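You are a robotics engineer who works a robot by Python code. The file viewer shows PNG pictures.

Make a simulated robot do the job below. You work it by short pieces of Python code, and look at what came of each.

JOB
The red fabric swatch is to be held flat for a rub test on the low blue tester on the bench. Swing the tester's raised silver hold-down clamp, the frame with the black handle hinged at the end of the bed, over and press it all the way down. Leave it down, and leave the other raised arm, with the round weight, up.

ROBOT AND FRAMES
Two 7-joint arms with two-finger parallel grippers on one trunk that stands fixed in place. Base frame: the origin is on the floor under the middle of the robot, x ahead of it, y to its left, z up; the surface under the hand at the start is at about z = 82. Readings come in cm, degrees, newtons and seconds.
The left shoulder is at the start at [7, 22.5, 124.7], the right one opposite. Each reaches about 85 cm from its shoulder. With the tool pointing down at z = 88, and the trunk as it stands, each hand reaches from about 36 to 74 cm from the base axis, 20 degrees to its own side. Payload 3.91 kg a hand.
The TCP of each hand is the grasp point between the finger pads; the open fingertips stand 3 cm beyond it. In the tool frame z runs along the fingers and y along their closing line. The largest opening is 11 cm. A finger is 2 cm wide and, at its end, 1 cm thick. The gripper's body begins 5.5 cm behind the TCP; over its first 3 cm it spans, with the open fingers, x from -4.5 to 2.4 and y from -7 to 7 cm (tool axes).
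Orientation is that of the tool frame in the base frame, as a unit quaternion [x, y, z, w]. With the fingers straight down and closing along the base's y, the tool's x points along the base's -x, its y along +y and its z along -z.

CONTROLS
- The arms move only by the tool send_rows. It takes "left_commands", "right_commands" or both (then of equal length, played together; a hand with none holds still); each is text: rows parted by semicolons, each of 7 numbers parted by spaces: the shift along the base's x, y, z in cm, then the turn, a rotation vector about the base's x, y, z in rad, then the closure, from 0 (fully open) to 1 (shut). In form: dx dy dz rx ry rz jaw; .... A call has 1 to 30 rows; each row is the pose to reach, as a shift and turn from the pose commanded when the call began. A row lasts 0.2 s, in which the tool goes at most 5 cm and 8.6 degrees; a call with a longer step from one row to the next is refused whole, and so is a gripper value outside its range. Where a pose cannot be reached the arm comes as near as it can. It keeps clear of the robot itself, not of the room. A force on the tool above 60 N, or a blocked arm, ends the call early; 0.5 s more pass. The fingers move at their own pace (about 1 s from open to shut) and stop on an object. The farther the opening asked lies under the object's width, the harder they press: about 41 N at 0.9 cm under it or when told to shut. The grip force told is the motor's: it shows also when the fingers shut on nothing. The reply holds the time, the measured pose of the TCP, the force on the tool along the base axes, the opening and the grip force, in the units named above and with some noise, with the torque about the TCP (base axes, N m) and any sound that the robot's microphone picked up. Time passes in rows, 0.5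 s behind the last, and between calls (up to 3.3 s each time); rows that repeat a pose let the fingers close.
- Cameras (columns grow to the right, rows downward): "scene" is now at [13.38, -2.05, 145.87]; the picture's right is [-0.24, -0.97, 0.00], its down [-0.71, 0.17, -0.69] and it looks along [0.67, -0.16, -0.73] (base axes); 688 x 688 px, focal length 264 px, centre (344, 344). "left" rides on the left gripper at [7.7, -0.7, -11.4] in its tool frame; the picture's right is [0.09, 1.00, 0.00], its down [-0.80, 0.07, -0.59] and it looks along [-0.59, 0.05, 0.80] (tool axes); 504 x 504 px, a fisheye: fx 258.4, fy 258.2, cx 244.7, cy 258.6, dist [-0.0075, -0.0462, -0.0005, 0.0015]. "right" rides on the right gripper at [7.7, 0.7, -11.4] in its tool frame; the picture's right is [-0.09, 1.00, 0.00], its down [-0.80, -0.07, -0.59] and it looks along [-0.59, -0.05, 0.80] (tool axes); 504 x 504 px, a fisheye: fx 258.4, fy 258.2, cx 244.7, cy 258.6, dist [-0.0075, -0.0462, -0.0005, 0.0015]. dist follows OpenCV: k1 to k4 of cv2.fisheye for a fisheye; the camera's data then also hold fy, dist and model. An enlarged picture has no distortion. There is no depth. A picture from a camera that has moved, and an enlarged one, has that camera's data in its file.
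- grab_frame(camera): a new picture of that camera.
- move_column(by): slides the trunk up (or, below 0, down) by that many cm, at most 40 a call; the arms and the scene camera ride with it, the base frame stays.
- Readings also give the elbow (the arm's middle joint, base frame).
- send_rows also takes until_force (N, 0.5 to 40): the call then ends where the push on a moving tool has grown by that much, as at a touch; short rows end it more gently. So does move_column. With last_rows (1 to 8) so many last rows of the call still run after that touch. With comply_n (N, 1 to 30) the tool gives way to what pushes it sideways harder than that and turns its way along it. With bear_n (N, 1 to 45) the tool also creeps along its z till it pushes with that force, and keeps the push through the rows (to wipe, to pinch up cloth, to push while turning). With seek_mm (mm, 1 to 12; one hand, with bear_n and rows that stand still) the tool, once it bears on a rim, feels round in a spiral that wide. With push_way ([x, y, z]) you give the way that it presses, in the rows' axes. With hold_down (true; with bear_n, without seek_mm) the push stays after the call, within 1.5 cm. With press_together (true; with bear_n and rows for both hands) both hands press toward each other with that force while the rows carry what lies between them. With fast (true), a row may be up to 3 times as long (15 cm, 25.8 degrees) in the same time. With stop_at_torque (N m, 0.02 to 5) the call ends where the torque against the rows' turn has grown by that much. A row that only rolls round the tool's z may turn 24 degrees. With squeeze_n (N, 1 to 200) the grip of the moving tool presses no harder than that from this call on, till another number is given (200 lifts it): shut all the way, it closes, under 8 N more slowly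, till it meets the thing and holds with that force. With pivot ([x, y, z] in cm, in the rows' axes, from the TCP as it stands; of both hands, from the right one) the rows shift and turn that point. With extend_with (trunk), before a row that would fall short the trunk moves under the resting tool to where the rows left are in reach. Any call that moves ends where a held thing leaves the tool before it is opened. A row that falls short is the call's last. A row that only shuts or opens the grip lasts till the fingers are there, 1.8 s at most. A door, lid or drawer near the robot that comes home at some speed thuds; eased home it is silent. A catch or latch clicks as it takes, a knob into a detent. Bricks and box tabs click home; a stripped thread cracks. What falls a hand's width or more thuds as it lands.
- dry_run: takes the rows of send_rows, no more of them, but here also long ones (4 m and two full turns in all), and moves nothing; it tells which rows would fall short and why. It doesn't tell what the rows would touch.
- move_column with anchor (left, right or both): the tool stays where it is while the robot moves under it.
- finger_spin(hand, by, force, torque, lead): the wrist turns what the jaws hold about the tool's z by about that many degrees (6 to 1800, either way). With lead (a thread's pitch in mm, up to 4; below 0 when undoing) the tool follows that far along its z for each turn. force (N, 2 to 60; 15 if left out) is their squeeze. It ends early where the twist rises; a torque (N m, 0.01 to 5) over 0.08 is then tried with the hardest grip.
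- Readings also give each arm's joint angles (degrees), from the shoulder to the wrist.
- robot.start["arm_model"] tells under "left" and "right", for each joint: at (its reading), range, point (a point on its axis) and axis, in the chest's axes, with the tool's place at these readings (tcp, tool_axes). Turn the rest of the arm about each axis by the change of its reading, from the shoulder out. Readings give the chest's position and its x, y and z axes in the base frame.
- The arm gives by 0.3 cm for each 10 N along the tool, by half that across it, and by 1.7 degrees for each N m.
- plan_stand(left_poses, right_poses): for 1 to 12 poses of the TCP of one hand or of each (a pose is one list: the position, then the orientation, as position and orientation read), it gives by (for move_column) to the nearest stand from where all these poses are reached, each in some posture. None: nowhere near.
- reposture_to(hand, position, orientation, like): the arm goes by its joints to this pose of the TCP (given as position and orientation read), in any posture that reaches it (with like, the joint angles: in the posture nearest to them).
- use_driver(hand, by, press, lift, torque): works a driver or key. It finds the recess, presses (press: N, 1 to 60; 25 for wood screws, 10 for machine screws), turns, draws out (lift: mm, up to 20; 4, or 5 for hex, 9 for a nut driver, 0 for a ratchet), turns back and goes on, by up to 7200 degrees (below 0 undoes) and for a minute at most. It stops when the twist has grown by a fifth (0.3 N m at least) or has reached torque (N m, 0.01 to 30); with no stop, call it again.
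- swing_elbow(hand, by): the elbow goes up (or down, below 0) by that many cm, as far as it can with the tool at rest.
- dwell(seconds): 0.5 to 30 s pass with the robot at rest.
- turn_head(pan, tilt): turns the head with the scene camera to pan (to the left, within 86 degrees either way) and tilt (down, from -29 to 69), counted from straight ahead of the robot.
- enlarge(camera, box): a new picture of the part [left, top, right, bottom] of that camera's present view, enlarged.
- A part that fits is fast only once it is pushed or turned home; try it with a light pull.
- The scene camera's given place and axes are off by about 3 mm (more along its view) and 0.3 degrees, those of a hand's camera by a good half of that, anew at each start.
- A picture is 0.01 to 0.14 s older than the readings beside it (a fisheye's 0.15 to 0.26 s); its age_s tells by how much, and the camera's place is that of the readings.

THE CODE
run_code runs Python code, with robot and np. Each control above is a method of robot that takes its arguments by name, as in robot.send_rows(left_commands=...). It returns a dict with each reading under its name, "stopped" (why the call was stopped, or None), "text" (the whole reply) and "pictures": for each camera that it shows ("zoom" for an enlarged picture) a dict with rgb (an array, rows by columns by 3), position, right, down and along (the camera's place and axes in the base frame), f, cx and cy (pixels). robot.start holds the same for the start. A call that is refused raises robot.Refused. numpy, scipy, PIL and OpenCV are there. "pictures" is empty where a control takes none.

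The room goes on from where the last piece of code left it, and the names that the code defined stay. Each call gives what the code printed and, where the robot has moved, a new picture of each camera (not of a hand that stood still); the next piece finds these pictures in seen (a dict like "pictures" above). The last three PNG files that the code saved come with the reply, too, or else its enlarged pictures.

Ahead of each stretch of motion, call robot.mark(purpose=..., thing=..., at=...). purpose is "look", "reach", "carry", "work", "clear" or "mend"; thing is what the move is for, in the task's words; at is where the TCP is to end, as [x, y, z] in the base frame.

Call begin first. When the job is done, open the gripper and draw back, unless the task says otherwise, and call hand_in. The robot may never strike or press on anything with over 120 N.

Request:
begin()

```text
The code runs in /workdir/runs/start0.
time_s: 0.0
left_position: [50.42, 8.31, 114.6]
left_orientation: [0.0, 1.0, 0.002, -0.001]
left_ft_force: [0.2, 0.4, -0.8]
left_ft_torque: [0.03, 0.02, 0.0]
left_opening: 11.01
left_grasp_force: 0.1
left_joint angles: [126.5, 19.0, -111.3, 87.7, -83.7, 34.4, 154.1]
left_elbow: [30.52, 30.12, 141.33]
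right_position: [46.12, -35.96, 123.82]
right_orientation: [0.002, 1.0, 0.002, -0.001]
right_ft_force: [0.1, 0.0, -0.1]
right_ft_torque: [0.02, 0.01, 0.0]
right_opening: 11.02
right_grasp_force: 0.1
right_joint angles: [-15.5, 146.3, 21.0, 92.7, -80.7, 52.9, 116.5]
right_elbow: [15.62, -38.71, 148.73]
trunk travel left (down, up): [-74.2, 19.8]
chest position: [0.51, -0.11, 124.69]
chest axes: [[1.0, 0.0, -0.004], [0.0, 1.0, 0.001], [0.004, -0.001, 1.0]]
head pan, tilt: [-13.7, 46.4]
at 0 s; pictures: scene, right, left
```

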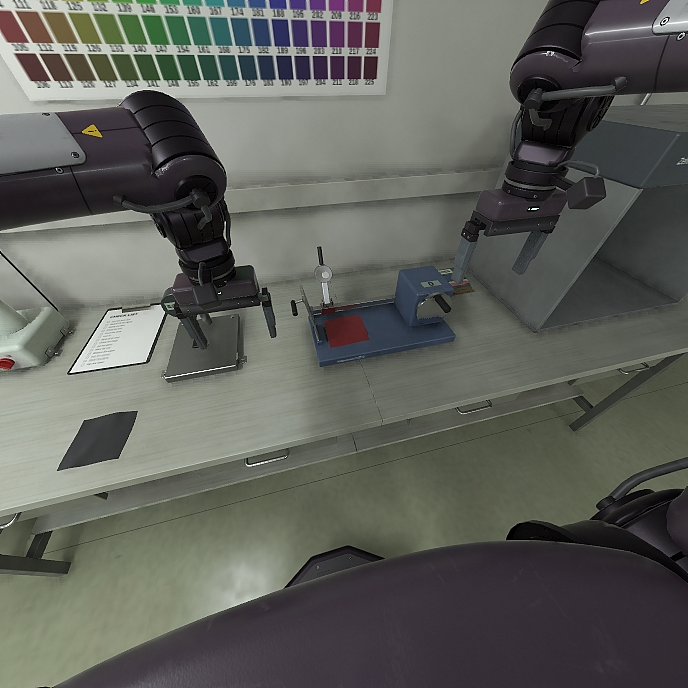

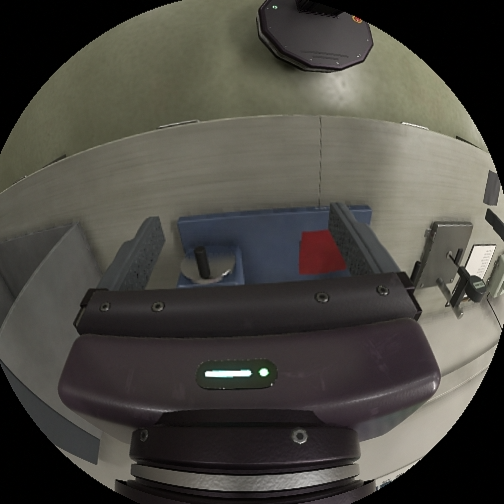

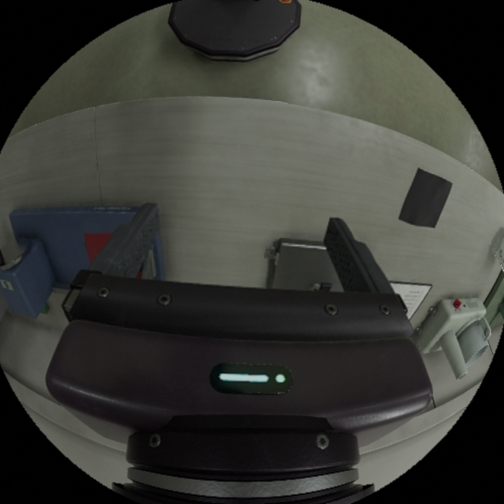

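```python
r=robot.enlarge(camera="scene", box=[275,240,395,375])
z1=r['pictures']['zoom']
print({k:v for k,v in z1.items() if k!='rgb'}, z1['rgb'].shape)
r=robot.enlarge(camera="scene", box=[270,220,480,390])
z2=r['pictures']['zoom']
print({k:v for k,v in z2.items() if k!='rgb'}, z2['rgb'].shape)
print(robot.start.keys())
for c,p in robot.start['pictures'].items(): print(c,{k:v for k,v in p.items() if k!='rgb'})
```

```text
{'position': array([ 13.38,  -2.05, 145.87]), 'right': array([-0.2375, -0.9714,  0.    ]), 'down': array([-0.7065,  0.1727, -0.6863]), 'along': array([ 0.6667, -0.163 , -0.7273]), 'f': 1342.9, 'cx': 389.9, 'cy': 530.0, 'age_s': 0.025} (688, 688, 3)
{'position': array([ 13.38,  -2.05, 145.87]), 'right': array([-0.2375, -0.9714,  0.    ]), 'down': array([-0.7065,  0.1727, -0.6863]), 'along': array([ 0.6667, -0.163 , -0.7273]), 'f': 863.3, 'cx': 242.4, 'cy': 471.8, 'age_s': 0.025} (688, 688, 3)
dict_keys(['stopped', 'text', 'time_s', 'left_position', 'left_orientation', 'left_ft_force', 'left_ft_torque', 'left_opening', 'left_grasp_force', 'left_joint angles', 'left_elbow', 'right_position', 'right_orientation', 'right_ft_force', 'right_ft_torque', 'right_opening', 'right_grasp_force', 'right_joint angles', 'right_elbow', 'trunk travel left (down, up)', 'chest position', 'chest axes', 'head pan, tilt', 'pictures', 'arm_model'])
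scene {'position': array([ 13.38,  -2.05, 145.87]), 'right': array([-0.2375, -0.9714,  0.    ]), 'down': array([-0.7065,  0.1727, -0.6863]), 'along': array([ 0.6667, -0.163 , -0.7273]), 'f': 263.5, 'cx': 344.0, 'cy': 344.0, 'age_s': 0.025}
right {'position': array([ 38.57, -35.11, 135.17]), 'right': array([0.09  , 0.9959, 0.0014]), 'down': array([ 0.8022, -0.0734,  0.5925]), 'along': array([ 0.5903, -0.0523, -0.8056]), 'f': 258.4, 'cx': 244.7, 'cy': 258.6, 'fy': 258.2, 'dist': array([-0.0075, -0.0462, -0.0005,  0.0015]), 'model': 'fisheye', 'age_s': 0.174}
left {'position': array([ 42.86,   7.63, 126.11]), 'right': array([-0.0864,  0.9962,  0.0017]), 'down': array([0.8027, 0.0686, 0.5925]), 'along': array([ 0.5901,  0.0525, -0.8056]), 'f': 258.4, 'cx': 244.7, 'cy': 258.6, 'fy': 258.2, 'dist': array([-0.0075, -0.0462, -0.0005,  0.0015]), 'model': 'fisheye', 'age_s': 0.234}
at 0 s; pictures: 002_zoom.png, 003_zoom.png
```

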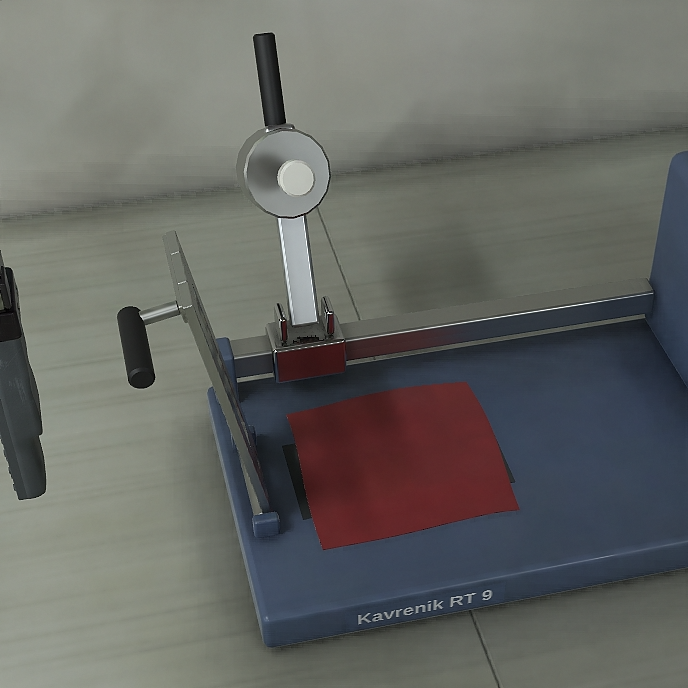

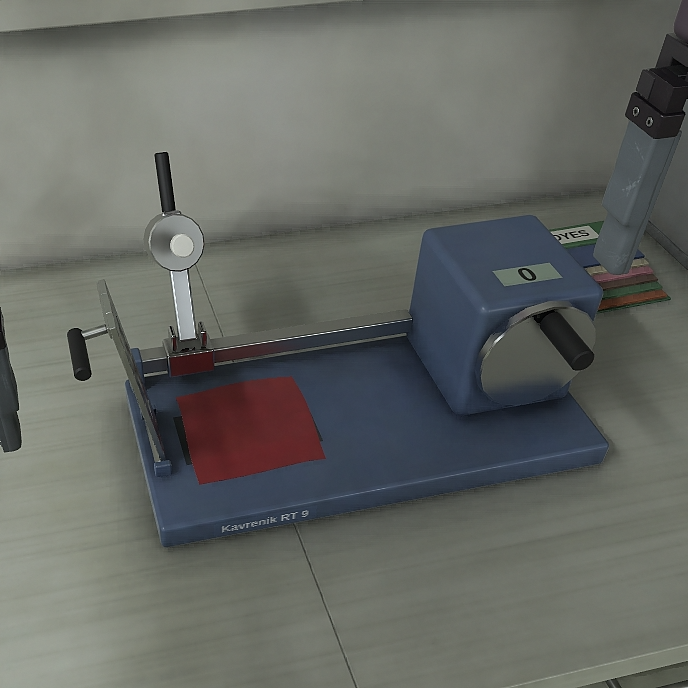

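```python
r=robot.enlarge(camera="scene", box=[282,280,354,352])
z3=r['pictures']['zoom']
r=robot.enlarge(camera="left", box=[60,180,190,310])
zl=r['pictures']['zoom']
r=robot.enlarge(camera="right", box=[275,180,405,310])
zr=r['pictures']['zoom']
for z in (z3,zl,zr): print({k:v for k,v in z.items() if k!='rgb'}, z['rgb'].shape)
print(robot.start['arm_model'])
```

```text
{'position': array([ 13.38,  -2.05, 145.87]), 'right': array([-0.2375, -0.9714,  0.    ]), 'down': array([-0.7065,  0.1727, -0.6863]), 'along': array([ 0.6667, -0.163 , -0.7273]), 'f': 2518.0, 'cx': 592.4, 'cy': 611.6, 'age_s': 0.025} (688, 688, 3)
{'position': array([ 42.86,   7.63, 126.11]), 'right': array([-0.0864,  0.9962,  0.0017]), 'down': array([0.8027, 0.0686, 0.5925]), 'along': array([ 0.5901,  0.0525, -0.8056]), 'f': 696.8, 'cx': 653.6, 'cy': 302.8, 'age_s': 0.234} (504, 504, 3)
{'position': array([ 38.57, -35.11, 135.17]), 'right': array([0.09  , 0.9959, 0.0014]), 'down': array([ 0.8022, -0.0734,  0.5925]), 'along': array([ 0.5903, -0.0523, -0.8056]), 'f': 787.3, 'cx': -93.0, 'cy': 305.0, 'age_s': 0.174} (504, 504, 3)
{'left': {'at': [126.45, 18.95, -111.28, 87.66, -83.72, 34.36, 154.12], 'range': [[-66.0, 170.0], [-23.0, 147.0], [-147.0, 147.0], [2.0, 144.0], [-84.0, 84.0], [-115.0, 115.0], [-172.0, 172.0]], 'point': [[6.49, 15.62, 0.03], [6.5, 22.62, 0.02], [13.32, 25.55, 5.11], [30.17, 30.62, 16.75], [45.61, 6.62, 15.43], [49.46, 8.46, 9.26], [49.5, 8.46, 3.76]], 'axis': [[0.0, -1.0, 0.001], [-0.5974, 0.0008, 0.8019], [-0.7585, -0.3253, -0.5647], [0.4622, 0.3424, -0.818], [-0.7391, -0.361, -0.5687], [-0.4366, 0.8997, -0.0038], [-0.0064, 0.0011, 1.0]], 'slides': [False, False, False, False, False, False, False], 'tcp': [49.58, 8.44, -9.74], 'tool_axes': [[-1.0, -0.0001, -0.0064], [-0.0001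, 1.0, -0.0011], [0.0064, -0.0011, -1.0]]}, 'right': {'at': [-15.45, 146.26, 21.02, 92.71, -80.68, 52.87, 116.53], 'range': [[-66.0, 170.0], [-23.0, 147.0], [-147.0, 147.0], [2.0, 144.0], [-84.0, 84.0], [-115.0, 115.0], [-172.0, 172.0]], 'point': [[6.49, -15.38, 0.06], [6.49, -22.38, 0.07], [8.46, -27.37, 7.29], [14.95, -38.42, 24.05], [42.31, -30.26, 23.05], [45.01, -35.62, 18.55], [45.05, -35.62, 13.05]], 'axis': [[0.0, -1.0, 0.001], [-0.9649, 0.0003, 0.2625], [0.2183, -0.5547, 0.8029], [-0.21, 0.7768, 0.5937], [0.2631, -0.5399, 0.7995], [0.8952, 0.4456, 0.0063], [0.0073, -0.0006, -1.0]], 'slides': [False, False, False, False, False, False, False], 'tcp': [45.15, -35.63, -0.45], 'tool_axes': [[-1.0, 0.0011, -0.0073], [0.0011, 1.0, -0.0006], [0.0073, -0.0006, -1.0]]}}
at 0 s; pictures: 004_zoom.png, 005_zoom.png, 006_zoom.png
```

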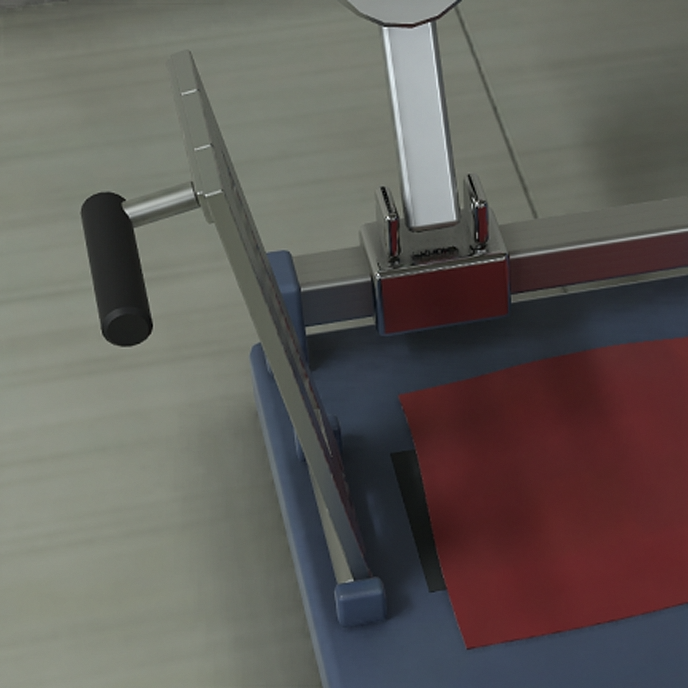

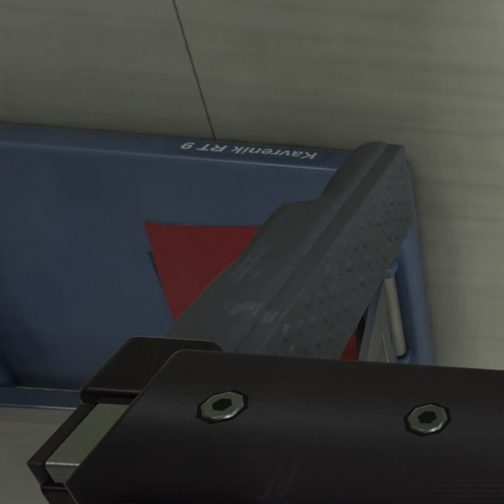

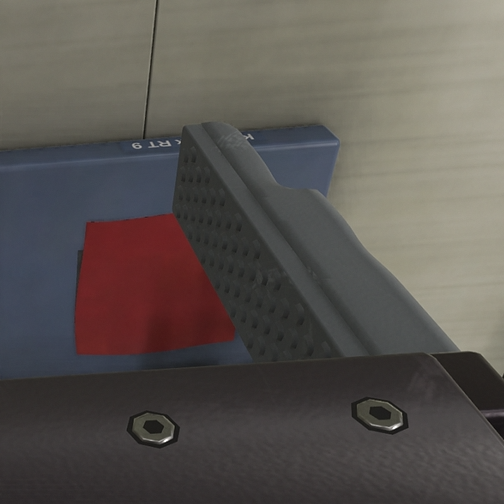

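```python
def ray(p,u,v):
    d=p['along']+p['right']*(u-p['cx'])/p['f']+p['down']*(v-p['cy'])/p.get('fy',p['f'])
    return np.array(p['position'],float), d/np.linalg.norm(d)
def tri(*obs):
    A=np.zeros((3,3));b=np.zeros(3);R=[ray(*o) for o in obs]
    for o,d in R:
        M=np.eye(3)-np.outer(d,d);A+=M;b+=M@o
    x=np.linalg.solve(A,b)
    return x.round(2),[round(float(np.linalg.norm(np.cross(x-o,d))),2) for o,d in R]
def onz(p,u,v,z):
    o,d=ray(p,u,v);return (o+d*(z-o[2])/d[2]).round(2)
def proj(p,X):
    d=np.array(X,float)-p['position'];return np.array([p['cx']+p['f']*d@p['right']/(d@p['along']),p['cy']+p['f']*d@p['down']/(d@p['along'])])
print('cloth near right',tri((z1,518,510),(zl,145,222),(zr,87,222)))
print('cloth far right',tri((z1,467,382),(zr,76,353)))
print('9',tri((z1,487,595),(zl,187,147),(zr,137,146)))
print('K',tri((z1,363,619),(zl,310,156)))
print('base corner bottom',tri((z1,268,646),(zr,323,125)))
print('base corner top',tri((z1,264,620),(zr,338,142)))
for z in (84,85,86,87):
    print(z,'near block',onz(z3,360,590,z),'far block',onz(z3,318,428,z),'bed left',onz(z1,262,620,z),onz(z1,209,389,z),'front', onz(z2,160,530,z),onz(z2,607,445,z))
    print('  left cam rod', onz(zl,388,277,z),onz(zl,402,355,z))
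```

```text
cloth near right (array([ 69.2 , -24.35,  84.78]), [0.28, 0.2, 0.13])
cloth far right (array([ 82.5 , -24.61,  84.07]), [0.14, 0.14])
9 (array([ 64.08, -20.81,  83.34]), [0.26, 0.21, 0.09])
K (array([ 63.75, -12.79,  83.81]), [0.2, 0.2])
base corner bottom (array([64.65, -6.99, 81.42]), [0.1, 0.1])
base corner top (array([64.86, -6.91, 83.75]), [0.05, 0.05])
84 near block [72.96 -8.47 84.  ] far block [81.36 -8.42 84.  ] bed left [64.74 -6.76 84.  ] [86.36 -6.8  84.  ] front [64.71 -6.74 84.  ] [ 64.94 -52.76  84.  ]
  left cam rod [73.03 -9.14 84.  ] [80.53 -9.07 84.  ]
85 near block [71.99 -8.36 85.  ] far block [80.26 -8.32 85.  ] bed left [63.91 -6.69 85.  ] [85.18 -6.72 85.  ] front [63.88 -6.66 85.  ] [ 64.1  -51.94  85.  ]
  left cam rod [72.31 -8.74 85.  ] [79.63 -8.67 85.  ]
86 near block [71.03 -8.26 86.  ] far block [79.16 -8.21 86.  ] bed left [63.08 -6.61 86.  ] [84.   -6.64 86.  ] front [63.05 -6.59 86.  ] [ 63.27 -51.12  86.  ]
  left cam rod [71.59 -8.34 86.  ] [78.74 -8.27 86.  ]
87 near block [70.07 -8.16 87.  ] far block [78.06 -8.11 87.  ] bed left [62.25 -6.53 87.  ] [82.82 -6.57 87.  ] front [62.22 -6.51 87.  ] [ 62.44 -50.3   87.  ]
  left cam rod [70.88 -7.94 87.  ] [77.84 -7.88 87.  ]
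at 0 s; pictures: none, as the robot has not moved
```

```python
def onx(p,u,v,x):
    o,d=ray(p,u,v);return (o+d*(x-o[0])/d[0]).round(2)
for x in (71,72,73,74,75,76,77):
    print(x,'post base',onx(z3,195,196,x),'post end',onx(z3,125,212,x),'bar mid',onx(z3,116,268,x),'near end',onx(z3,127,327,x),'far end',onx(z3,104,210,x))
for x in (78,79,80):
    print(x,'far corner',onx(z3,180,55,x))
from PIL import Image
r=robot.enlarge(camera="scene", box=[288,283,328,323]); z4=r['pictures']['zoom']
r=robot.enlarge(camera="scene", box=[298,310,338,350]); z5=r['pictures']['zoom']
import cv2
def bright(im,g=0.6): return (255*(im/255.)**g).astype(np.uint8)
Image.fromarray(bright(z4['rgb'],.75)).save('a.png');Image.fromarray(bright(z5['rgb'],.75)).save('b.png')
r=robot.enlarge(camera="left", box=[125,235,175,285]); zl2=r['pictures']['zoom']
Image.fromarray(bright(zl2['rgb'],.75)).save('c.png')
```

```text
71 post base [ 71.    -4.73 102.77] post end [ 71.    -2.76 102.57] bar mid [ 71.    -2.25 100.69] near end [71.   -2.27 98.51] far end [ 71.    -2.2  102.74]
72 post base [ 72.    -4.78 102.02] post end [ 72.    -2.77 101.82] bar mid [72.   -2.25 99.9 ] near end [72.   -2.27 97.69] far end [ 72.    -2.2  101.99]
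73 post base [ 73.    -4.82 101.27] post end [ 73.    -2.78 101.07] bar mid [73.   -2.26 99.12] near end [73.   -2.27 96.86] far end [ 73.    -2.2  101.24]
74 post base [ 74.    -4.87 100.52] post end [ 74.    -2.79 100.32] bar mid [74.   -2.26 98.33] near end [74.   -2.28 96.04] far end [ 74.    -2.21 100.5 ]
75 post base [75.   -4.92 99.77] post end [75.   -2.81 99.56] bar mid [75.   -2.26 97.55] near end [75.   -2.28 95.22] far end [75.   -2.21 99.75]
76 post base [76.   -4.96 99.02] post end [76.   -2.82 98.81] bar mid [76.   -2.27 96.76] near end [76.   -2.29 94.4 ] far end [76.   -2.21 99.  ]
77 post base [77.   -5.01 98.28] post end [77.   -2.83 98.06] bar mid [77.   -2.27 95.98] near end [77.   -2.29 93.58] far end [77.   -2.21 98.25]
78 far corner [ 78.    -5.21 102.71]
79 far corner [ 79.    -5.25 102.04]
80 far corner [ 80.    -5.3  101.37]
at 0 s; pictures: a.png, b.png, c.png
```

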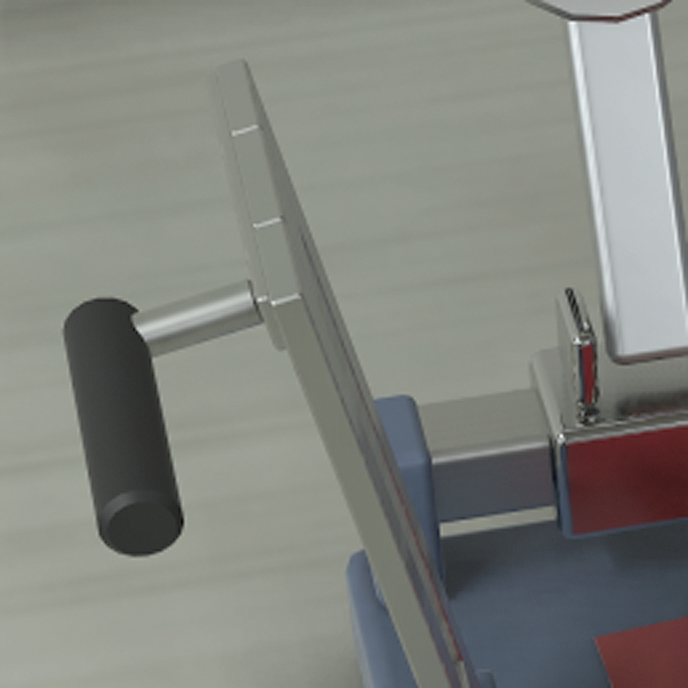

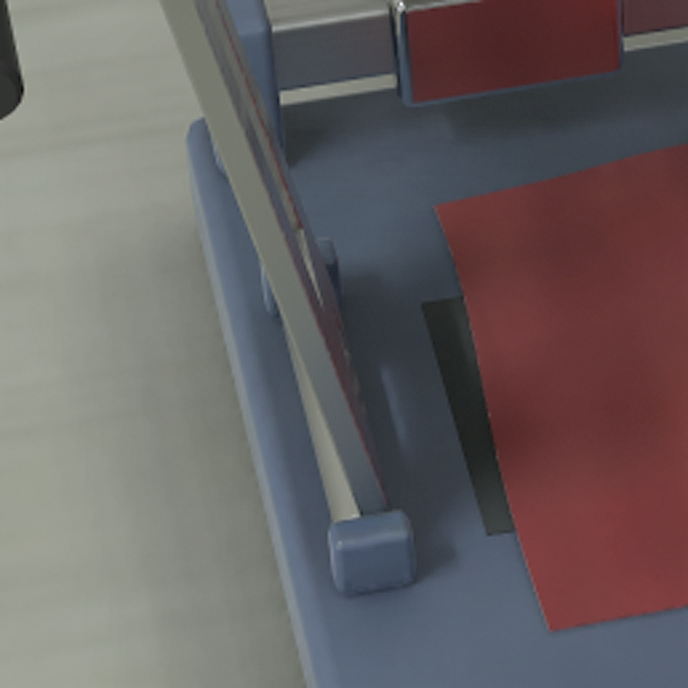

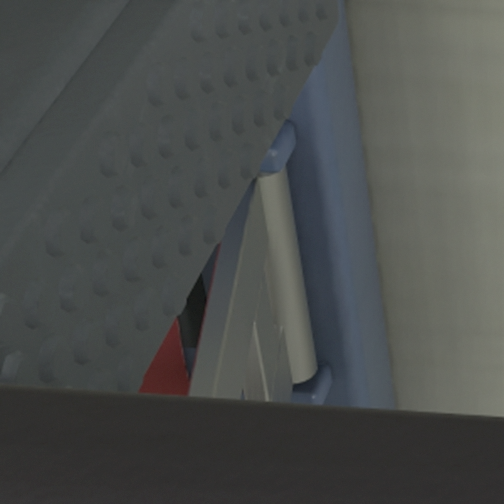

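```python
from scipy.spatial.transform import Rotation as Rot, Slerp
R0=Rot.from_quat([0,1,0,0])
def ori(p,r): return Rot.from_euler('x',r,degrees=True)*Rot.from_euler('y',-p,degrees=True)*R0
cur={'p':np.array(robot.start['right_position'],float),'R':Rot.from_quat(robot.start['right_orientation'])}
def rows(poses):
    out=[]
    for p,R,j in poses:
        d=np.array(p)-cur['p'];rv=(R*cur['R'].inv()).as_rotvec()
        out.append(' '.join(f'{v:.4f}' for v in [*d,*rv,j]))
    return '; '.join(out)
def ease(t): return t*t*(3-2*t)
Rg=ori(35,25); zt=Rg.apply([0,0,1]); u=np.array([0,-np.sin(np.radians(25)),np.cos(np.radians(25))])
H0=np.array([69.5,-2.25,101.0])
pre=H0-1.5*zt+7*u+np.array([-0.5,0,0])
P0=cur['p'];P1=np.array([66,-22,119.]);P2=pre+5*u;P3=pre
sl=Slerp([0,1],Rot.concatenate([cur['R'],Rg]))
N=18;app=[]
for i in range(1,N+1):
    t=ease(i/N);p=(1-t)**3*P0+3*t*(1-t)**2*P1+3*t*t*(1-t)*P2+t**3*P3
    app.append((p,sl(min(1,t*1.25)),0.62*min(1,t*1.2)))
print(pre,[round(float(np.linalg.norm(app[i][0]-app[i-1][0])),1) for i in range(1,N)])
print(robot.dry_run(right_commands=rows(app))['text'])
hinge=np.array([69.5,-8.4,85.3])
arc=[(hinge+Rot.from_euler('x',a,degrees=True).apply(H0-hinge)-1.5*zt,Rg,0.9) for a in np.linspace(0,102,11)]
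print(np.array([a[0] for a in arc]).round(1))
d=robot.dry_run(right_commands=rows(app+arc));print(d)
r=robot.enlarge(camera="scene", box=[140,200,300,360]);zlh=r['pictures']['zoom']
r=robot.enlarge(camera="scene", box=[430,90,630,290]);zrh=r['pictures']['zoom']
```

```text
[ 68.13963535  -5.72761075 108.45776032] [1.8, 2.8, 3.5, 3.9, 4.1, 4.1, 3.9, 3.6, 3.2, 2.8, 2.3, 1.8, 1.4, 1.0, 0.7, 0.4, 0.1]
right hand would fall short: row 12, 13, 14, 15, 16, 17, 18 (row 12: joint 1, 2 at its end (1 is at the shoulder); short by 2.5 cm and 4.0 degrees; another posture of the arm reaches the last pose; with extend_with the robot looks for a place from which the rows are in reach)
[[ 68.6  -2.8 102.1]
 [ 68.6  -5.6 103. ]
 [ 68.6  -8.6 103.3]
 [ 68.6 -11.6 103.1]
 [ 68.6 -14.5 102.3]
 [ 68.6 -17.3 101.1]
 [ 68.6 -19.7  99.4]
 [ 68.6 -21.8  97.3]
 [ 68.6 -23.6  94.8]
 [ 68.6 -24.8  92.1]
 [ 68.6 -25.6  89.2]]
{'stopped': None, 'text': 'right hand would fall short: row 12, 13, 14, 15, 16, 17, 18, 19, 20, 21, 22, 27, 28, 29 (row 12: joint 1, 2 at its end (1 is at the shoulder); short by 2.5 cm and 4.0 degrees; another posture of the arm reaches the last pose; with extend_with the robot looks for a place from which the rows are in reach)', 'right hand would fall short': 'row 12, 13, 14, 15, 16, 17, 18, 19, 20, 21, 22, 27, 28, 29 (row 12: joint 1, 2 at its end (1 is at the shoulder); short by 2.5 cm and 4.0 degrees; another posture of the arm reaches the last pose; with extend_with the robot looks for a place from which the rows are in reach)', 'pictures': {}}
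at 0 s; pictures: scene, 012_zoom.png, 013_zoom.png
```

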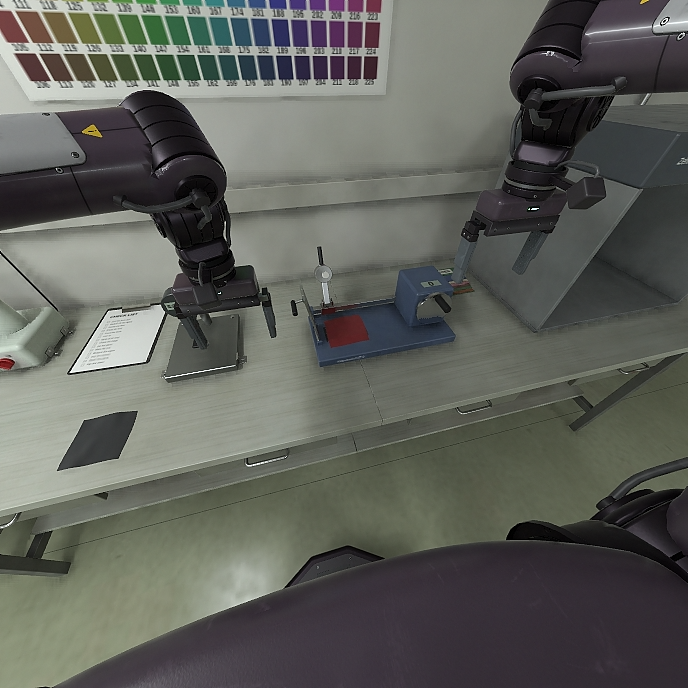

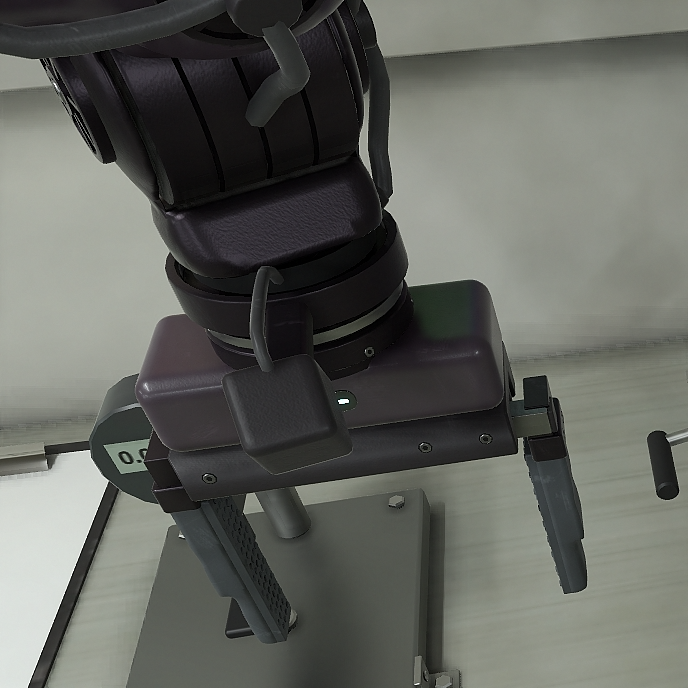

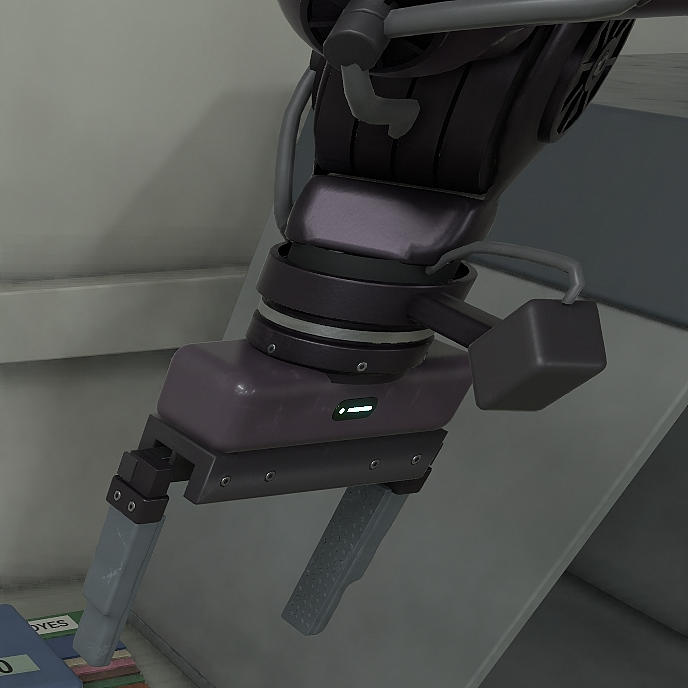

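```python
from scipy.optimize import least_squares
AM=robot.start['arm_model'];CP=np.array(robot.start['chest position']);CA=np.array(robot.start['chest axes']).T
def fk(side,q,cp=None):
    cp=CP if cp is None else cp
    m=AM[side];R=np.eye(3);t=np.zeros(3);pts=[]
    for i in range(7):
        p=np.array(m['point'][i]);a=np.array(m['axis'][i]);a=a/np.linalg.norm(a)
        pts.append(R@p+t)
        Ri=Rot.from_rotvec(a*np.radians(q[i]-m['at'][i])).as_matrix()
        t=R@(p-Ri@p)+t;R=R@Ri
    tcp=R@np.array(m['tcp'])+t;Rt=R@np.array(m['tool_axes']).T
    return CA@tcp+cp,Rot.from_matrix(CA@Rt),np.array([CA@p+cp for p in pts])
q0=np.array(robot.start['right_joint angles']);print(fk('right',q0)[0],fk('right',q0)[1].as_quat(),fk('right',q0)[2].round(1))
def ik(side,p,R,qs,w=0.01,cp=None):
    lo,hi=np.array(AM[side]['range']).T
    def f(q):
        a,b,_=fk(side,q,cp);return np.r_[a-p,30*(b*R.inv()).as_rotvec(),w*(q-qs)]
    s=least_squares(f,np.clip(qs,lo+2.1,hi-2.1),bounds=(lo+2,hi-2))
    return s.x,np.linalg.norm(s.fun[:3]),np.degrees(np.linalg.norm(s.fun[3:6])/30)
rng=np.random.default_rng(0);lo,hi=np.array(AM['right']['range']).T
for k in range(14):
    q,e,er=ik('right',pre,Rg,rng.uniform(lo,hi),0.002)
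    if e<0.3: print(q.round(0),fk('right',q)[2][3].round(1),round(e,2))
def plan(p,r,r_end=None,p_end=None):
    r_end=r if r_end is None else r_end;p_end=p if p_end is None else p_end
    Rg=ori(p,r); zt=Rg.apply([0,0,1]); u=np.array([0,-np.sin(np.radians(r)),np.cos(np.radians(r))])
    pre=H0-1.5*zt+6*u+np.array([-0.5,0,0]);P2=pre+4*u
    sl=Slerp([0,1],Rot.concatenate([cur['R'],Rg]));N=14;app=[]
    for i in range(1,N+1):
        t=i/N;pp=(1-t)**3*P0+3*t*(1-t)**2*P1+3*t*t*(1-t)*P2+t**3*pre
        app.append((pp,sl(min(1,t*1.25)),0.62))
    arc=[]
    for s in np.linspace(0,1,11):
        R=ori(p+(p_end-p)*s,r+(r_end-r)*s)
        arc.append((hinge+Rot.from_euler('x',102*s,degrees=True).apply(H0-hinge)-1.5*R.apply([0,0,1]),R,0.9))
    return app+arc
for p in (0,10,20,30,45):
    for r in (0,15,30):
        print(p,r,robot.dry_run(right_commands=rows(plan(p,r)))['text'][:220])
```

```text
[ 45.64948778 -35.73996471 123.99664103] [5.26603104e-04 9.99999387e-01 2.86862674e-05 9.73396982e-04] [[  7.  -15.5 124.7]
 [  7.  -22.5 124.7]
 [  9.  -27.5 131.9]
 [ 15.6 -38.5 148.6]
 [ 42.9 -30.4 147.5]
 [ 45.6 -35.7 143. ]
 [ 45.6 -35.7 137.5]]
[ 114.   26. -121.   83.  -35.    3.  162.] [ 32.8 -34.  135.1] 0.0
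[ 72.  25. -54.  76. -68. -29. 127.] [ 33.9 -33.8 117.3] 0.0
0 0 right hand would fall short: row 1, 2, 3, 4, 5, 6, 7, 8, 9, 10, 11, 12, 13, 14, 15, 16, 17, 18, 19, 20, 21, 22, 23, 24, 25 (row 1: joint 2, 5 at its end (1 is at the shoulder); short by 0.9 cm and 0.0 degrees; another po
0 15 right hand would fall short: row 2, 3, 4, 5, 6, 7, 8, 9, 10, 11, 12, 13, 14, 15, 16, 17, 18, 19, 20, 21, 22, 23, 24, 25 (row 2: joint 2, 5 at its end (1 is at the shoulder); short by 4.9 cm and 1.0 degrees; another postu
0 30 right hand would fall short: row 2, 3, 4, 5, 6, 7, 8, 9, 10, 11, 12, 13, 14, 15, 16, 17, 18, 19, 20, 21, 22, 23, 24, 25 (row 2: joint 2, 5 at its end (1 is at the shoulder); short by 2.5 cm and 1.0 degrees; the last pose
10 0 right hand would fall short: row 2, 3, 4, 5, 6, 7, 8, 9, 10, 11, 12, 13, 14, 15, 16, 17, 18, 19, 20, 21, 22, 23, 24, 25 (row 2: joint 2, 5 at its end (1 is at the shoulder); short by 3.8 cm and 0.0 degrees; another postu
10 15 right hand would fall short: row 2, 3, 4, 5, 6, 7, 8, 9, 10, 11, 12, 13, 14, 15, 16, 17, 18, 19, 20, 21, 22, 23, 24, 25 (row 2: joint 2, 5 at its end (1 is at the shoulder); short by 1.3 cm and 0.0 degrees; another postu
10 30 right hand would fall short: row 3, 4, 5, 6, 7, 8, 9, 10, 11, 12, 13, 14, 15, 16, 17, 18, 19, 20, 21, 22, 23, 24, 25 (row 3: joint 2, 5 at its end (1 is at the shoulder); short by 2.3 cm and 1.0 degrees; another posture 
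20 0 right hand would fall short: row 2, 3, 4, 5, 6, 7, 8, 9, 10, 11, 12, 13, 14, 15, 16, 17, 18, 19, 20, 21, 22, 23, 24, 25 (row 2: joint 2, 5 at its end (1 is at the shoulder); short by 1.3 cm and 0.0 degrees; another postu
20 15 right hand would fall short: row 3, 4, 5, 6, 7, 8, 9, 10, 11, 12, 13, 14, 15, 16, 17, 18, 19, 20, 21, 22, 23, 24, 25 (row 3: joint 2, 5 at its end (1 is at the shoulder); short by 1.2 cm and 0.0 degrees; another posture 
20 30 right hand would fall short: row 6, 7, 8, 9, 10, 11, 12, 13, 14, 15, 16, 17, 18, 19, 20, 21, 22, 23, 24, 25 (row 6: joint 2, 5 at its end (1 is at the shoulder); short by 3.6 cm and 3.0 degrees; another posture of the ar
30 0 right hand would fall short: row 4, 5, 6, 7, 8, 9, 10, 11, 12, 13, 14, 15, 16, 17, 18, 19, 20, 21, 22, 23, 24, 25 (row 4: joint 2, 5 at its end (1 is at the shoulder); short by 4.4 cm and 2.0 degrees; another posture of 
30 15 right hand would fall short: row 5, 6, 7, 8, 9, 10, 11, 12, 13, 14, 15, 16, 17, 18, 19, 20, 21, 22, 23, 24, 25 (row 5: joint 2, 5 at its end (1 is at the shoulder); short by 1.1 cm and 0.0 degrees; another posture of the
30 30 right hand would fall short: row 10, 11, 12, 13, 14, 15, 16, 17, 18, 22, 23, 24, 25 (row 10: joint 1, 2 at its end (1 is at the shoulder); short by 1.3 cm and 2.0 degrees; another posture of the arm reaches the last pose
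45 0 right hand would fall short: row 6, 7, 8, 9, 10, 11, 12, 13, 14, 15, 16, 17, 18, 19, 20, 21, 22, 23, 24, 25 (row 6: joint 2, 5 at its end (1 is at the shoulder); short by 3.1 cm and 3.0 degrees; another posture of the ar
45 15 right hand would fall short: row 8, 9, 10, 11, 12, 13, 14, 15, 16, 17, 18, 19, 23, 24, 25 (row 8: joint 1, 2 at its end (1 is at the shoulder); short by 1.9 cm and 3.0 degrees; another posture of the arm reaches the last
45 30 right hand would fall short: row 13, 14, 15, 16, 17, 18, 23, 24, 25 (row 13: joint 1, 2 at its end (1 is at the shoulder); short by 1.5 cm and 0.0 degrees; another posture of the arm reaches the last pose; with extend_wi
at 0 s; pictures: scene
```

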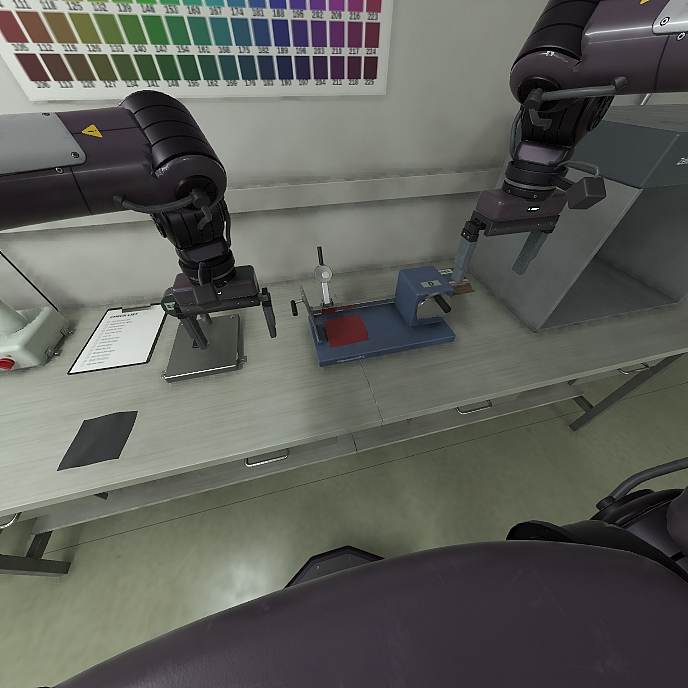

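```python
sc=robot.start['pictures']['scene']
print('booth',onz(sc,533,331,82),'wall',onz(sc,360,272,82),'edge',onz(sc,380,420,82))
print('housing',onz(z2,452,412,84.5),onz(z2,408,340,84.5),onx(z2,483,318,72.5),'crank',onx(z2,582,358,66))
print('weight arm',onz(z1,280,392,84.5),onx(z1,295,178,86),onx(z1,263,35,92))
Rg=ori(35,25); zt=Rg.apply([0,0,1])
pre=np.array([67.5,-7.0,110.5])
for seed in ([72,25,-54,76,-68,-29,127],[85,28,-75,78,-58,-20,135],[100,28,-100,80,-45,-8,150],[114,26,-121,83,-35,3,162],[55,15,-30,76,-80,-35,115]):
    q,e,er=ik('right',pre,Rg,np.array(seed,float),0.003)
    print(q.round(0),round(e,2),'elbow',fk('right',q)[2][3].round(0))
    print('  path',[fk('right',q0+(q-q0)*t)[0].round(0).tolist() for t in np.linspace(0,1,9)])
    qq=q.copy()
    for a in (0,35,70,102):
        p=hinge+Rot.from_euler('x',a,degrees=True).apply(H0-hinge)-1.5*zt
        qq,e,er=ik('right',p,Rg,qq,0.003);print('    ',a,qq.round(0),round(e,2),fk('right',qq)[2][3].round(0))
```

```text
booth [ 62.31 -82.02  82.  ] wall [113.41 -33.9   82.  ] edge [ 43.1  -19.02  82.  ]
housing [ 72.78 -39.14  84.5 ] [ 85.25 -39.09  84.5 ] [ 72.5  -39.86  96.63] crank [ 66.   -46.89  95.59]
weight arm [ 84.28 -11.51  84.5 ] [ 86.   -13.72 100.11] [ 92.   -13.22 106.6 ]
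[ 74.  27. -52.  78. -71. -28. 129.] 0.0 elbow [ 34. -35. 118.]
  path [[46.0, -36.0, 124.0], [45.0, -45.0, 124.0], [44.0, -52.0, 120.0], [46.0, -54.0, 114.0], [50.0, -51.0, 107.0], [55.0, -44.0, 103.0], [61.0, -33.0, 102.0], [66.0, -20.0, 105.0], [68.0, -7.0, 110.0]]
     0 [ 68.  22. -59.  73. -57. -30. 123.] 0.0 [ 34. -32. 115.]
     35 [ 66.  35. -55.  78. -60. -23. 119.] 0.0 [ 31. -38. 115.]
     70 [ 60.  44. -55.  75. -54. -15. 109.] 0.0 [ 27. -42. 114.]
     102 [ 53.  44. -58.  67. -44.  -8. 100.] 0.0 [ 26. -42. 112.]
[ 86.  32. -73.  80. -63. -16. 138.] 0.0 elbow [ 33. -37. 123.]
  path [[46.0, -36.0, 124.0], [44.0, -46.0, 124.0], [43.0, -52.0, 120.0], [45.0, -54.0, 113.0], [49.0, -50.0, 107.0], [56.0, -42.0, 103.0], [62.0, -31.0, 103.0], [66.0, -19.0, 106.0], [68.0, -7.0, 110.0]]
     0 [ 79.  25. -78.  74. -52. -20. 134.] 0.0 [ 35. -34. 120.]
     35 [ 79.  39. -76.  80. -52. -13. 129.] 0.0 [ 31. -40. 120.]
     70 [ 73.  48. -78.  77. -45.  -6. 120.] 0.0 [ 28. -43. 119.]
     102 [ 66.  47. -81.  68. -35.  -0. 112.] 0.0 [ 27. -43. 116.]
[103.  33. -99.  83. -50.  -4. 150.] 0.0 elbow [ 33. -37. 130.]
  path [[46.0, -36.0, 124.0], [44.0, -47.0, 124.0], [43.0, -53.0, 119.0], [45.0, -53.0, 112.0], [50.0, -48.0, 105.0], [56.0, -38.0, 103.0], [62.0, -26.0, 103.0], [65.0, -15.0, 106.0], [68.0, -7.0, 110.0]]
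     0 [  94.   25. -102.   77.  -41.   -9.  149.] 0.0 [ 35. -33. 126.]
     35 [  96.   39. -104.   82.  -40.   -3.  142.] 0.0 [ 31. -40. 127.]
     70 [  92.   47. -107.   79.  -32.    2.  133.] 0.0 [ 29. -43. 125.]
     102 [  82.   46. -110.   70.  -22.    6.  127.] 0.0 [ 29. -43. 121.]
[ 117.   28. -121.   85.  -36.    4.  162.] 0.0 elbow [ 32. -35. 136.]
  path [[46.0, -36.0, 124.0], [43.0, -47.0, 123.0], [42.0, -53.0, 117.0], [45.0, -51.0, 110.0], [51.0, -44.0, 104.0], [58.0, -33.0, 102.0], [62.0, -21.0, 103.0], [65.0, -12.0, 106.0], [68.0, -7.0, 110.0]]
     0 [ 106.   20. -122.   78.  -30.   -2.  162.] 0.0 [ 35. -31. 132.]
     35 [ 110.   34. -126.   84.  -27.    3.  154.] 0.0 [ 32. -38. 132.]
     70 [ 105.   42. -131.   81.  -19.    7.  145.] 0.0 [ 30. -41. 130.]
     102 [  94.   41. -133.   72.  -10.    9.  141.] 0.0 [ 31. -41. 125.]
[ 63.  17. -30.  75. -79. -44. 119.] 0.0 elbow [ 34. -31. 113.]
  path [[46.0, -36.0, 124.0], [45.0, -45.0, 124.0], [45.0, -52.0, 120.0], [47.0, -54.0, 114.0], [50.0, -52.0, 107.0], [56.0, -45.0, 103.0], [62.0, -34.0, 102.0], [66.0, -21.0, 104.0], [68.0, -7.0, 110.0]]
     0 [ 57.  16. -39.  72. -61. -43. 110.] 0.0 [ 32. -29. 110.]
     35 [ 55.  27. -33.  76. -67. -36. 108.] 0.0 [ 30. -35. 110.]
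     70 [ 48.  35. -31.  73. -62. -27.  97.] 0.0 [ 27. -39. 109.]
     102 [ 43.  36. -33.  64. -52. -19.  86.] 0.0 [ 25. -39. 108.]
at 0 s; pictures: none, as the robot has not moved
```

```python
pre=np.array([65.5,-10.5,114.0])
qpre,e,er=ik('right',pre,Rg,np.array([88,35,-78,85,-58,-15,138.]),0.003)
print(qpre.round(1),e,er,fk('right',qpre)[2].round(0))
Lp=np.array([[50.4,1.5,112],[50.4,1.5,120],[54,2,124],[50,8,134],[46,6.6,140]])
for t in np.linspace(0,1,11):
    p,R,pts=fk('right',q0+(qpre-q0)*t)
    hp=np.array([p+R.apply(v) for v in ([0,6.5,3],[0,-6.5,3],[2.4,7,-5.5],[2.4,7,-11],[7.7,.7,-11.4],[0,0,-19])])
    dl=np.linalg.norm(hp[:,None]-Lp[None],axis=2).min()
    line=(pre-P0)/np.linalg.norm(pre-P0)
    print(round(t,1),p.round(1),R.apply([0,0,1]).round(2),'minz',hp[:,2].min().round(1),'left',dl.round(1),'off',np.linalg.norm(np.cross(p-P0,line)).round(1))
```

```text
[ 91.6  38.8 -75.1  86.8 -65.2 -11.  142.2] 0.00021167857106121644 0.0002823962905713607 [[  7. -15. 125.]
 [  7. -22. 125.]
 [ 14. -28. 125.]
 [ 32. -40. 126.]
 [ 51. -21. 134.]
 [ 55. -17. 128.]
 [ 58. -15. 124.]]
0.0 [ 45.6 -35.7 124. ] [ 0.  0. -1.] minz 121.0 left 31.1 off 0.5
0.1 [ 44.4 -43.8 124.6] [ 0.15  0.05 -0.99] minz 121.1 left 39.1 off 3.6
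0.2 [ 43.  -49.6 122.4] [ 0.27  0.11 -0.96] minz 118.3 left 45.1 off 7.7
0.3 [ 42.9 -52.7 118.3] [ 0.36  0.17 -0.92] minz 113.4 left 48.4 off 12.3
0.4 [ 44.6 -52.6 113.5] [ 0.42  0.24 -0.88] minz 108.0 left 48.4 off 16.7
0.5 [ 48.1 -49.6 109.2] [ 0.45  0.31 -0.84] minz 103.3 left 45.5 off 19.5
0.6 [ 52.7 -43.9 106.6] [ 0.46  0.38 -0.8 ] minz 100.4 left 40.3 off 19.9
0.7 [ 57.5 -36.3 106. ] [ 0.47  0.42 -0.78] minz 99.8 left 33.8 off 17.7
0.8 [ 61.5 -27.6 107.4] [ 0.48  0.43 -0.77] minz 101.3 left 26.4 off 13.1
0.9 [ 64.2 -18.8 110.3] [ 0.51  0.4  -0.76] minz 104.6 left 18.6 off 7.0
1.0 [ 65.5 -10.5 114. ] [ 0.57  0.35 -0.74] minz 109.0 left 9.9 off 0.0
at 0 s; pictures: none, as the robot has not moved
```

```python
robot.mark(purpose="reach", thing="black handle of the hold-down clamp", at=(H0-1.5*zt).round(1).tolist())
try:
    r=robot.reposture_to(hand="right", position=pre.tolist(), orientation=Rg.as_quat().tolist(), like=qpre.round(1).tolist())
    print(r['text']); cur={'p':pre.copy(),'R':Rg}
except robot.Refused as ex: print('refused',ex)
```

```text
time_s: 4.8
left_position: [50.45, 8.36, 114.6]
left_orientation: [0.0, 1.0, 0.002, -0.001]
left_ft_force: [-0.5, -0.4, -0.3]
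left_ft_torque: [0.0, -0.01, 0.01]
left_opening: 11.01
left_grasp_force: 0.0
left_joint angles: [126.6, 18.9, -111.2, 87.7, -83.9, 34.4, 154.1]
left_elbow: [30.52, 30.12, 141.33]
right_position: [65.42, -10.35, 113.84]
right_orientation: [0.066, 0.932, 0.204, 0.293]
right_ft_force: [0.7, 0.3, -0.2]
right_ft_torque: [-0.02, -0.01, -0.01]
right_opening: 11.02
right_grasp_force: 0.1
right_joint angles: [89.8, 38.8, -71.7, 87.9, -67.4, -12.9, 142.2]
right_elbow: [31.48, -40.18, 125.15]
trunk travel left (down, up): [-74.2, 19.8]
chest position: [0.58, -0.1, 124.74]
chest axes: [[1.0, 0.0, -0.0048], [0.0, 1.0, 0.0006], [0.0048, -0.0006, 1.0]]
head pan, tilt: [-13.7, 46.4]
at 5 s; pictures: scene, right
```

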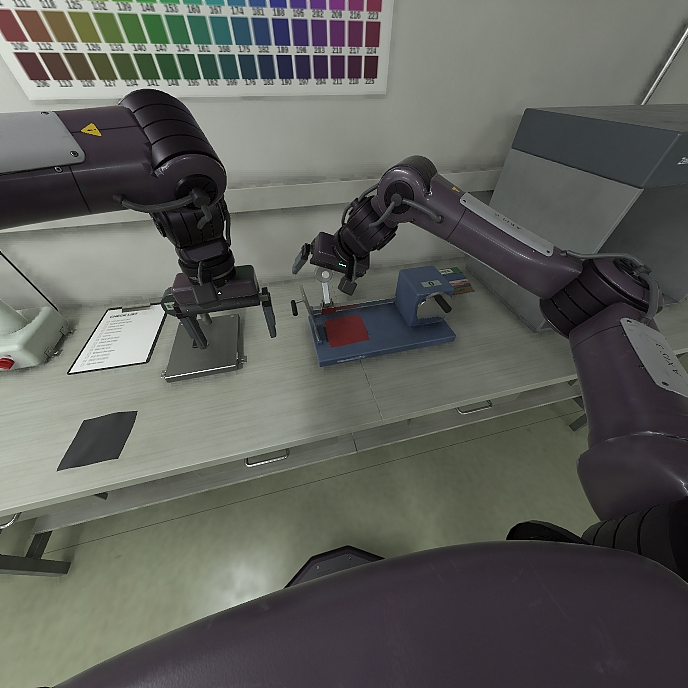

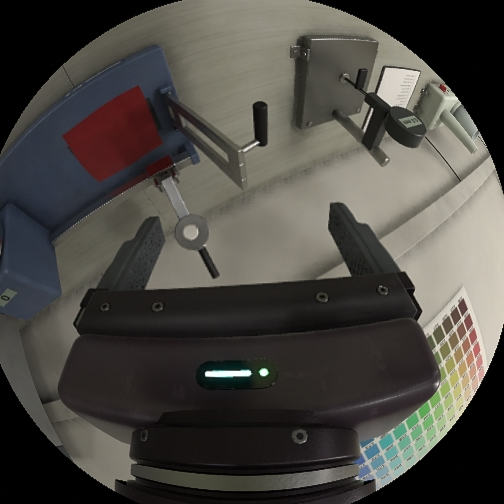

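```python
h1=robot.enlarge(camera="right", box=[150,70,280,200])['pictures']['zoom']
h2=robot.enlarge(camera="right", box=[215,95,285,165])['pictures']['zoom']
s3=robot.enlarge(camera="scene", box=[282,280,354,352])['pictures']['zoom']
for z in (h1,h2,s3): print({k:v for k,v in z.items() if k!='rgb'})
```

```text
{'position': array([ 52.7 , -11.91, 118.73]), 'right': array([0.0759, 0.8826, 0.464 ]), 'down': array([ 0.3159, -0.4627,  0.8283]), 'along': array([ 0.9457,  0.0837, -0.3138]), 'f': 657.4, 'cx': 359.5, 'cy': 656.4, 'age_s': 0.18}
{'position': array([ 52.7 , -11.91, 118.73]), 'right': array([0.0759, 0.8826, 0.464 ]), 'down': array([ 0.3159, -0.4627,  0.8283]), 'along': array([ 0.9457,  0.0837, -0.3138]), 'f': 1346.8, 'cx': 218.6, 'cy': 1015.8, 'age_s': 0.18}
{'position': array([ 13.49,  -1.98, 145.81]), 'right': array([-2.375e-01, -9.714e-01,  6.000e-04]), 'down': array([-0.707 ,  0.1724, -0.6859]), 'along': array([ 0.6661, -0.1633, -0.7277]), 'f': 2518.0, 'cx': 592.4, 'cy': 611.6, 'age_s': 0.03}
at 5 s; pictures: 033_zoom.png, 034_zoom.png, 035_zoom.png
```

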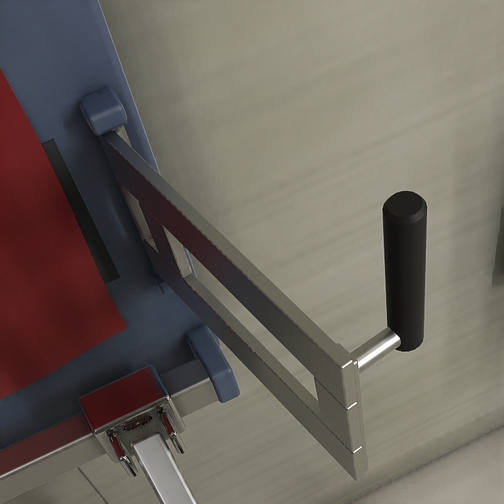

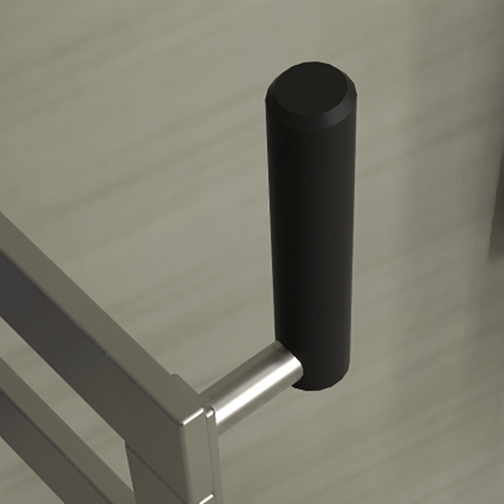

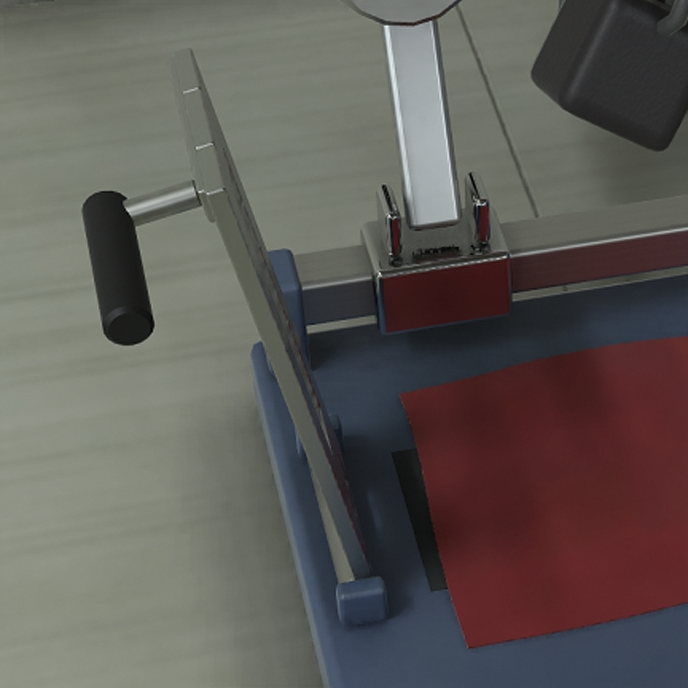

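```python
print('near end',tri((s3,129,327),(h2,311,88)))
print('far end',tri((s3,105,208),(h2,313,362)))
print('post at bar',tri((s3,127,210),(h2,287,362)))
print('post base',tri((s3,197,194),(h2,210,418)))
print('frame near top corner (under side)',tri((s3,224,189),(h2,182,424)))
print('frame seam1',tri((s3,213,144),(h1,346,408)))
print('frame seam2',tri((s3,200,89),(h1,351,452)))
print('frame far corner',tri((s3,192,49),(h1,355,481)))
print('block top centre',tri((s3,361,587),(h1,107,116)))
print('block front bottom',tri((s3,363,624),(h1,95,93)))
print('pad corner near',tri((s3,431,591),(h1,52,139)))
print('pad corner far',tri((s3,392,452),(h1,119,277)))
print('cloth corner far',tri((s3,401,394),(h1,127,328)))
print('frame root',tri((s3,363,578),(h1,112,136)))
print('rod near',tri((s3,346,581),(h1,121,130),(zl2,271,174)))
print('handle dia',91/1346.8*((np.array([68,-2.3,101])-h2['position'])@h2['along']))
```

```text
near end (array([ 67.99,  -2.25, 100.94]), [0.01, 0.01])
far end (array([ 73.64,  -2.19, 100.78]), [0.0, 0.0])
post at bar (array([ 73.24,  -2.8 , 100.88]), [0.01, 0.01])
post base (array([ 72.87,  -4.81, 101.48]), [0.08, 0.08])
frame near top corner (under side) (array([ 72.14,  -5.56, 102.01]), [0.04, 0.04])
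frame seam1 (array([ 74.48,  -5.56, 101.89]), [0.03, 0.03])
frame seam2 (array([ 77.5 ,  -5.57, 101.77]), [0.04, 0.04])
frame far corner (array([ 79.56,  -5.62, 101.86]), [0.08, 0.08])
block top centre (array([71.12, -8.34, 85.93]), [0.09, 0.09])
block front bottom (array([71.16, -8.27, 84.14]), [0.07, 0.07])
pad corner near (array([ 72.08, -10.8 ,  84.18]), [0.09, 0.09])
pad corner far (array([ 79.39, -10.82,  83.94]), [0.1, 0.1])
cloth corner far (array([ 82.69, -11.74,  83.67]), [0.08, 0.08])
frame root (array([72.18, -8.47, 85.31]), [0.0, 0.0])
rod near (array([71.49, -8.04, 86.21]), [0.26, 0.11, 0.17])
handle dia 1.4079216891891893
at 5 s; pictures: none, as the robot has not moved
```

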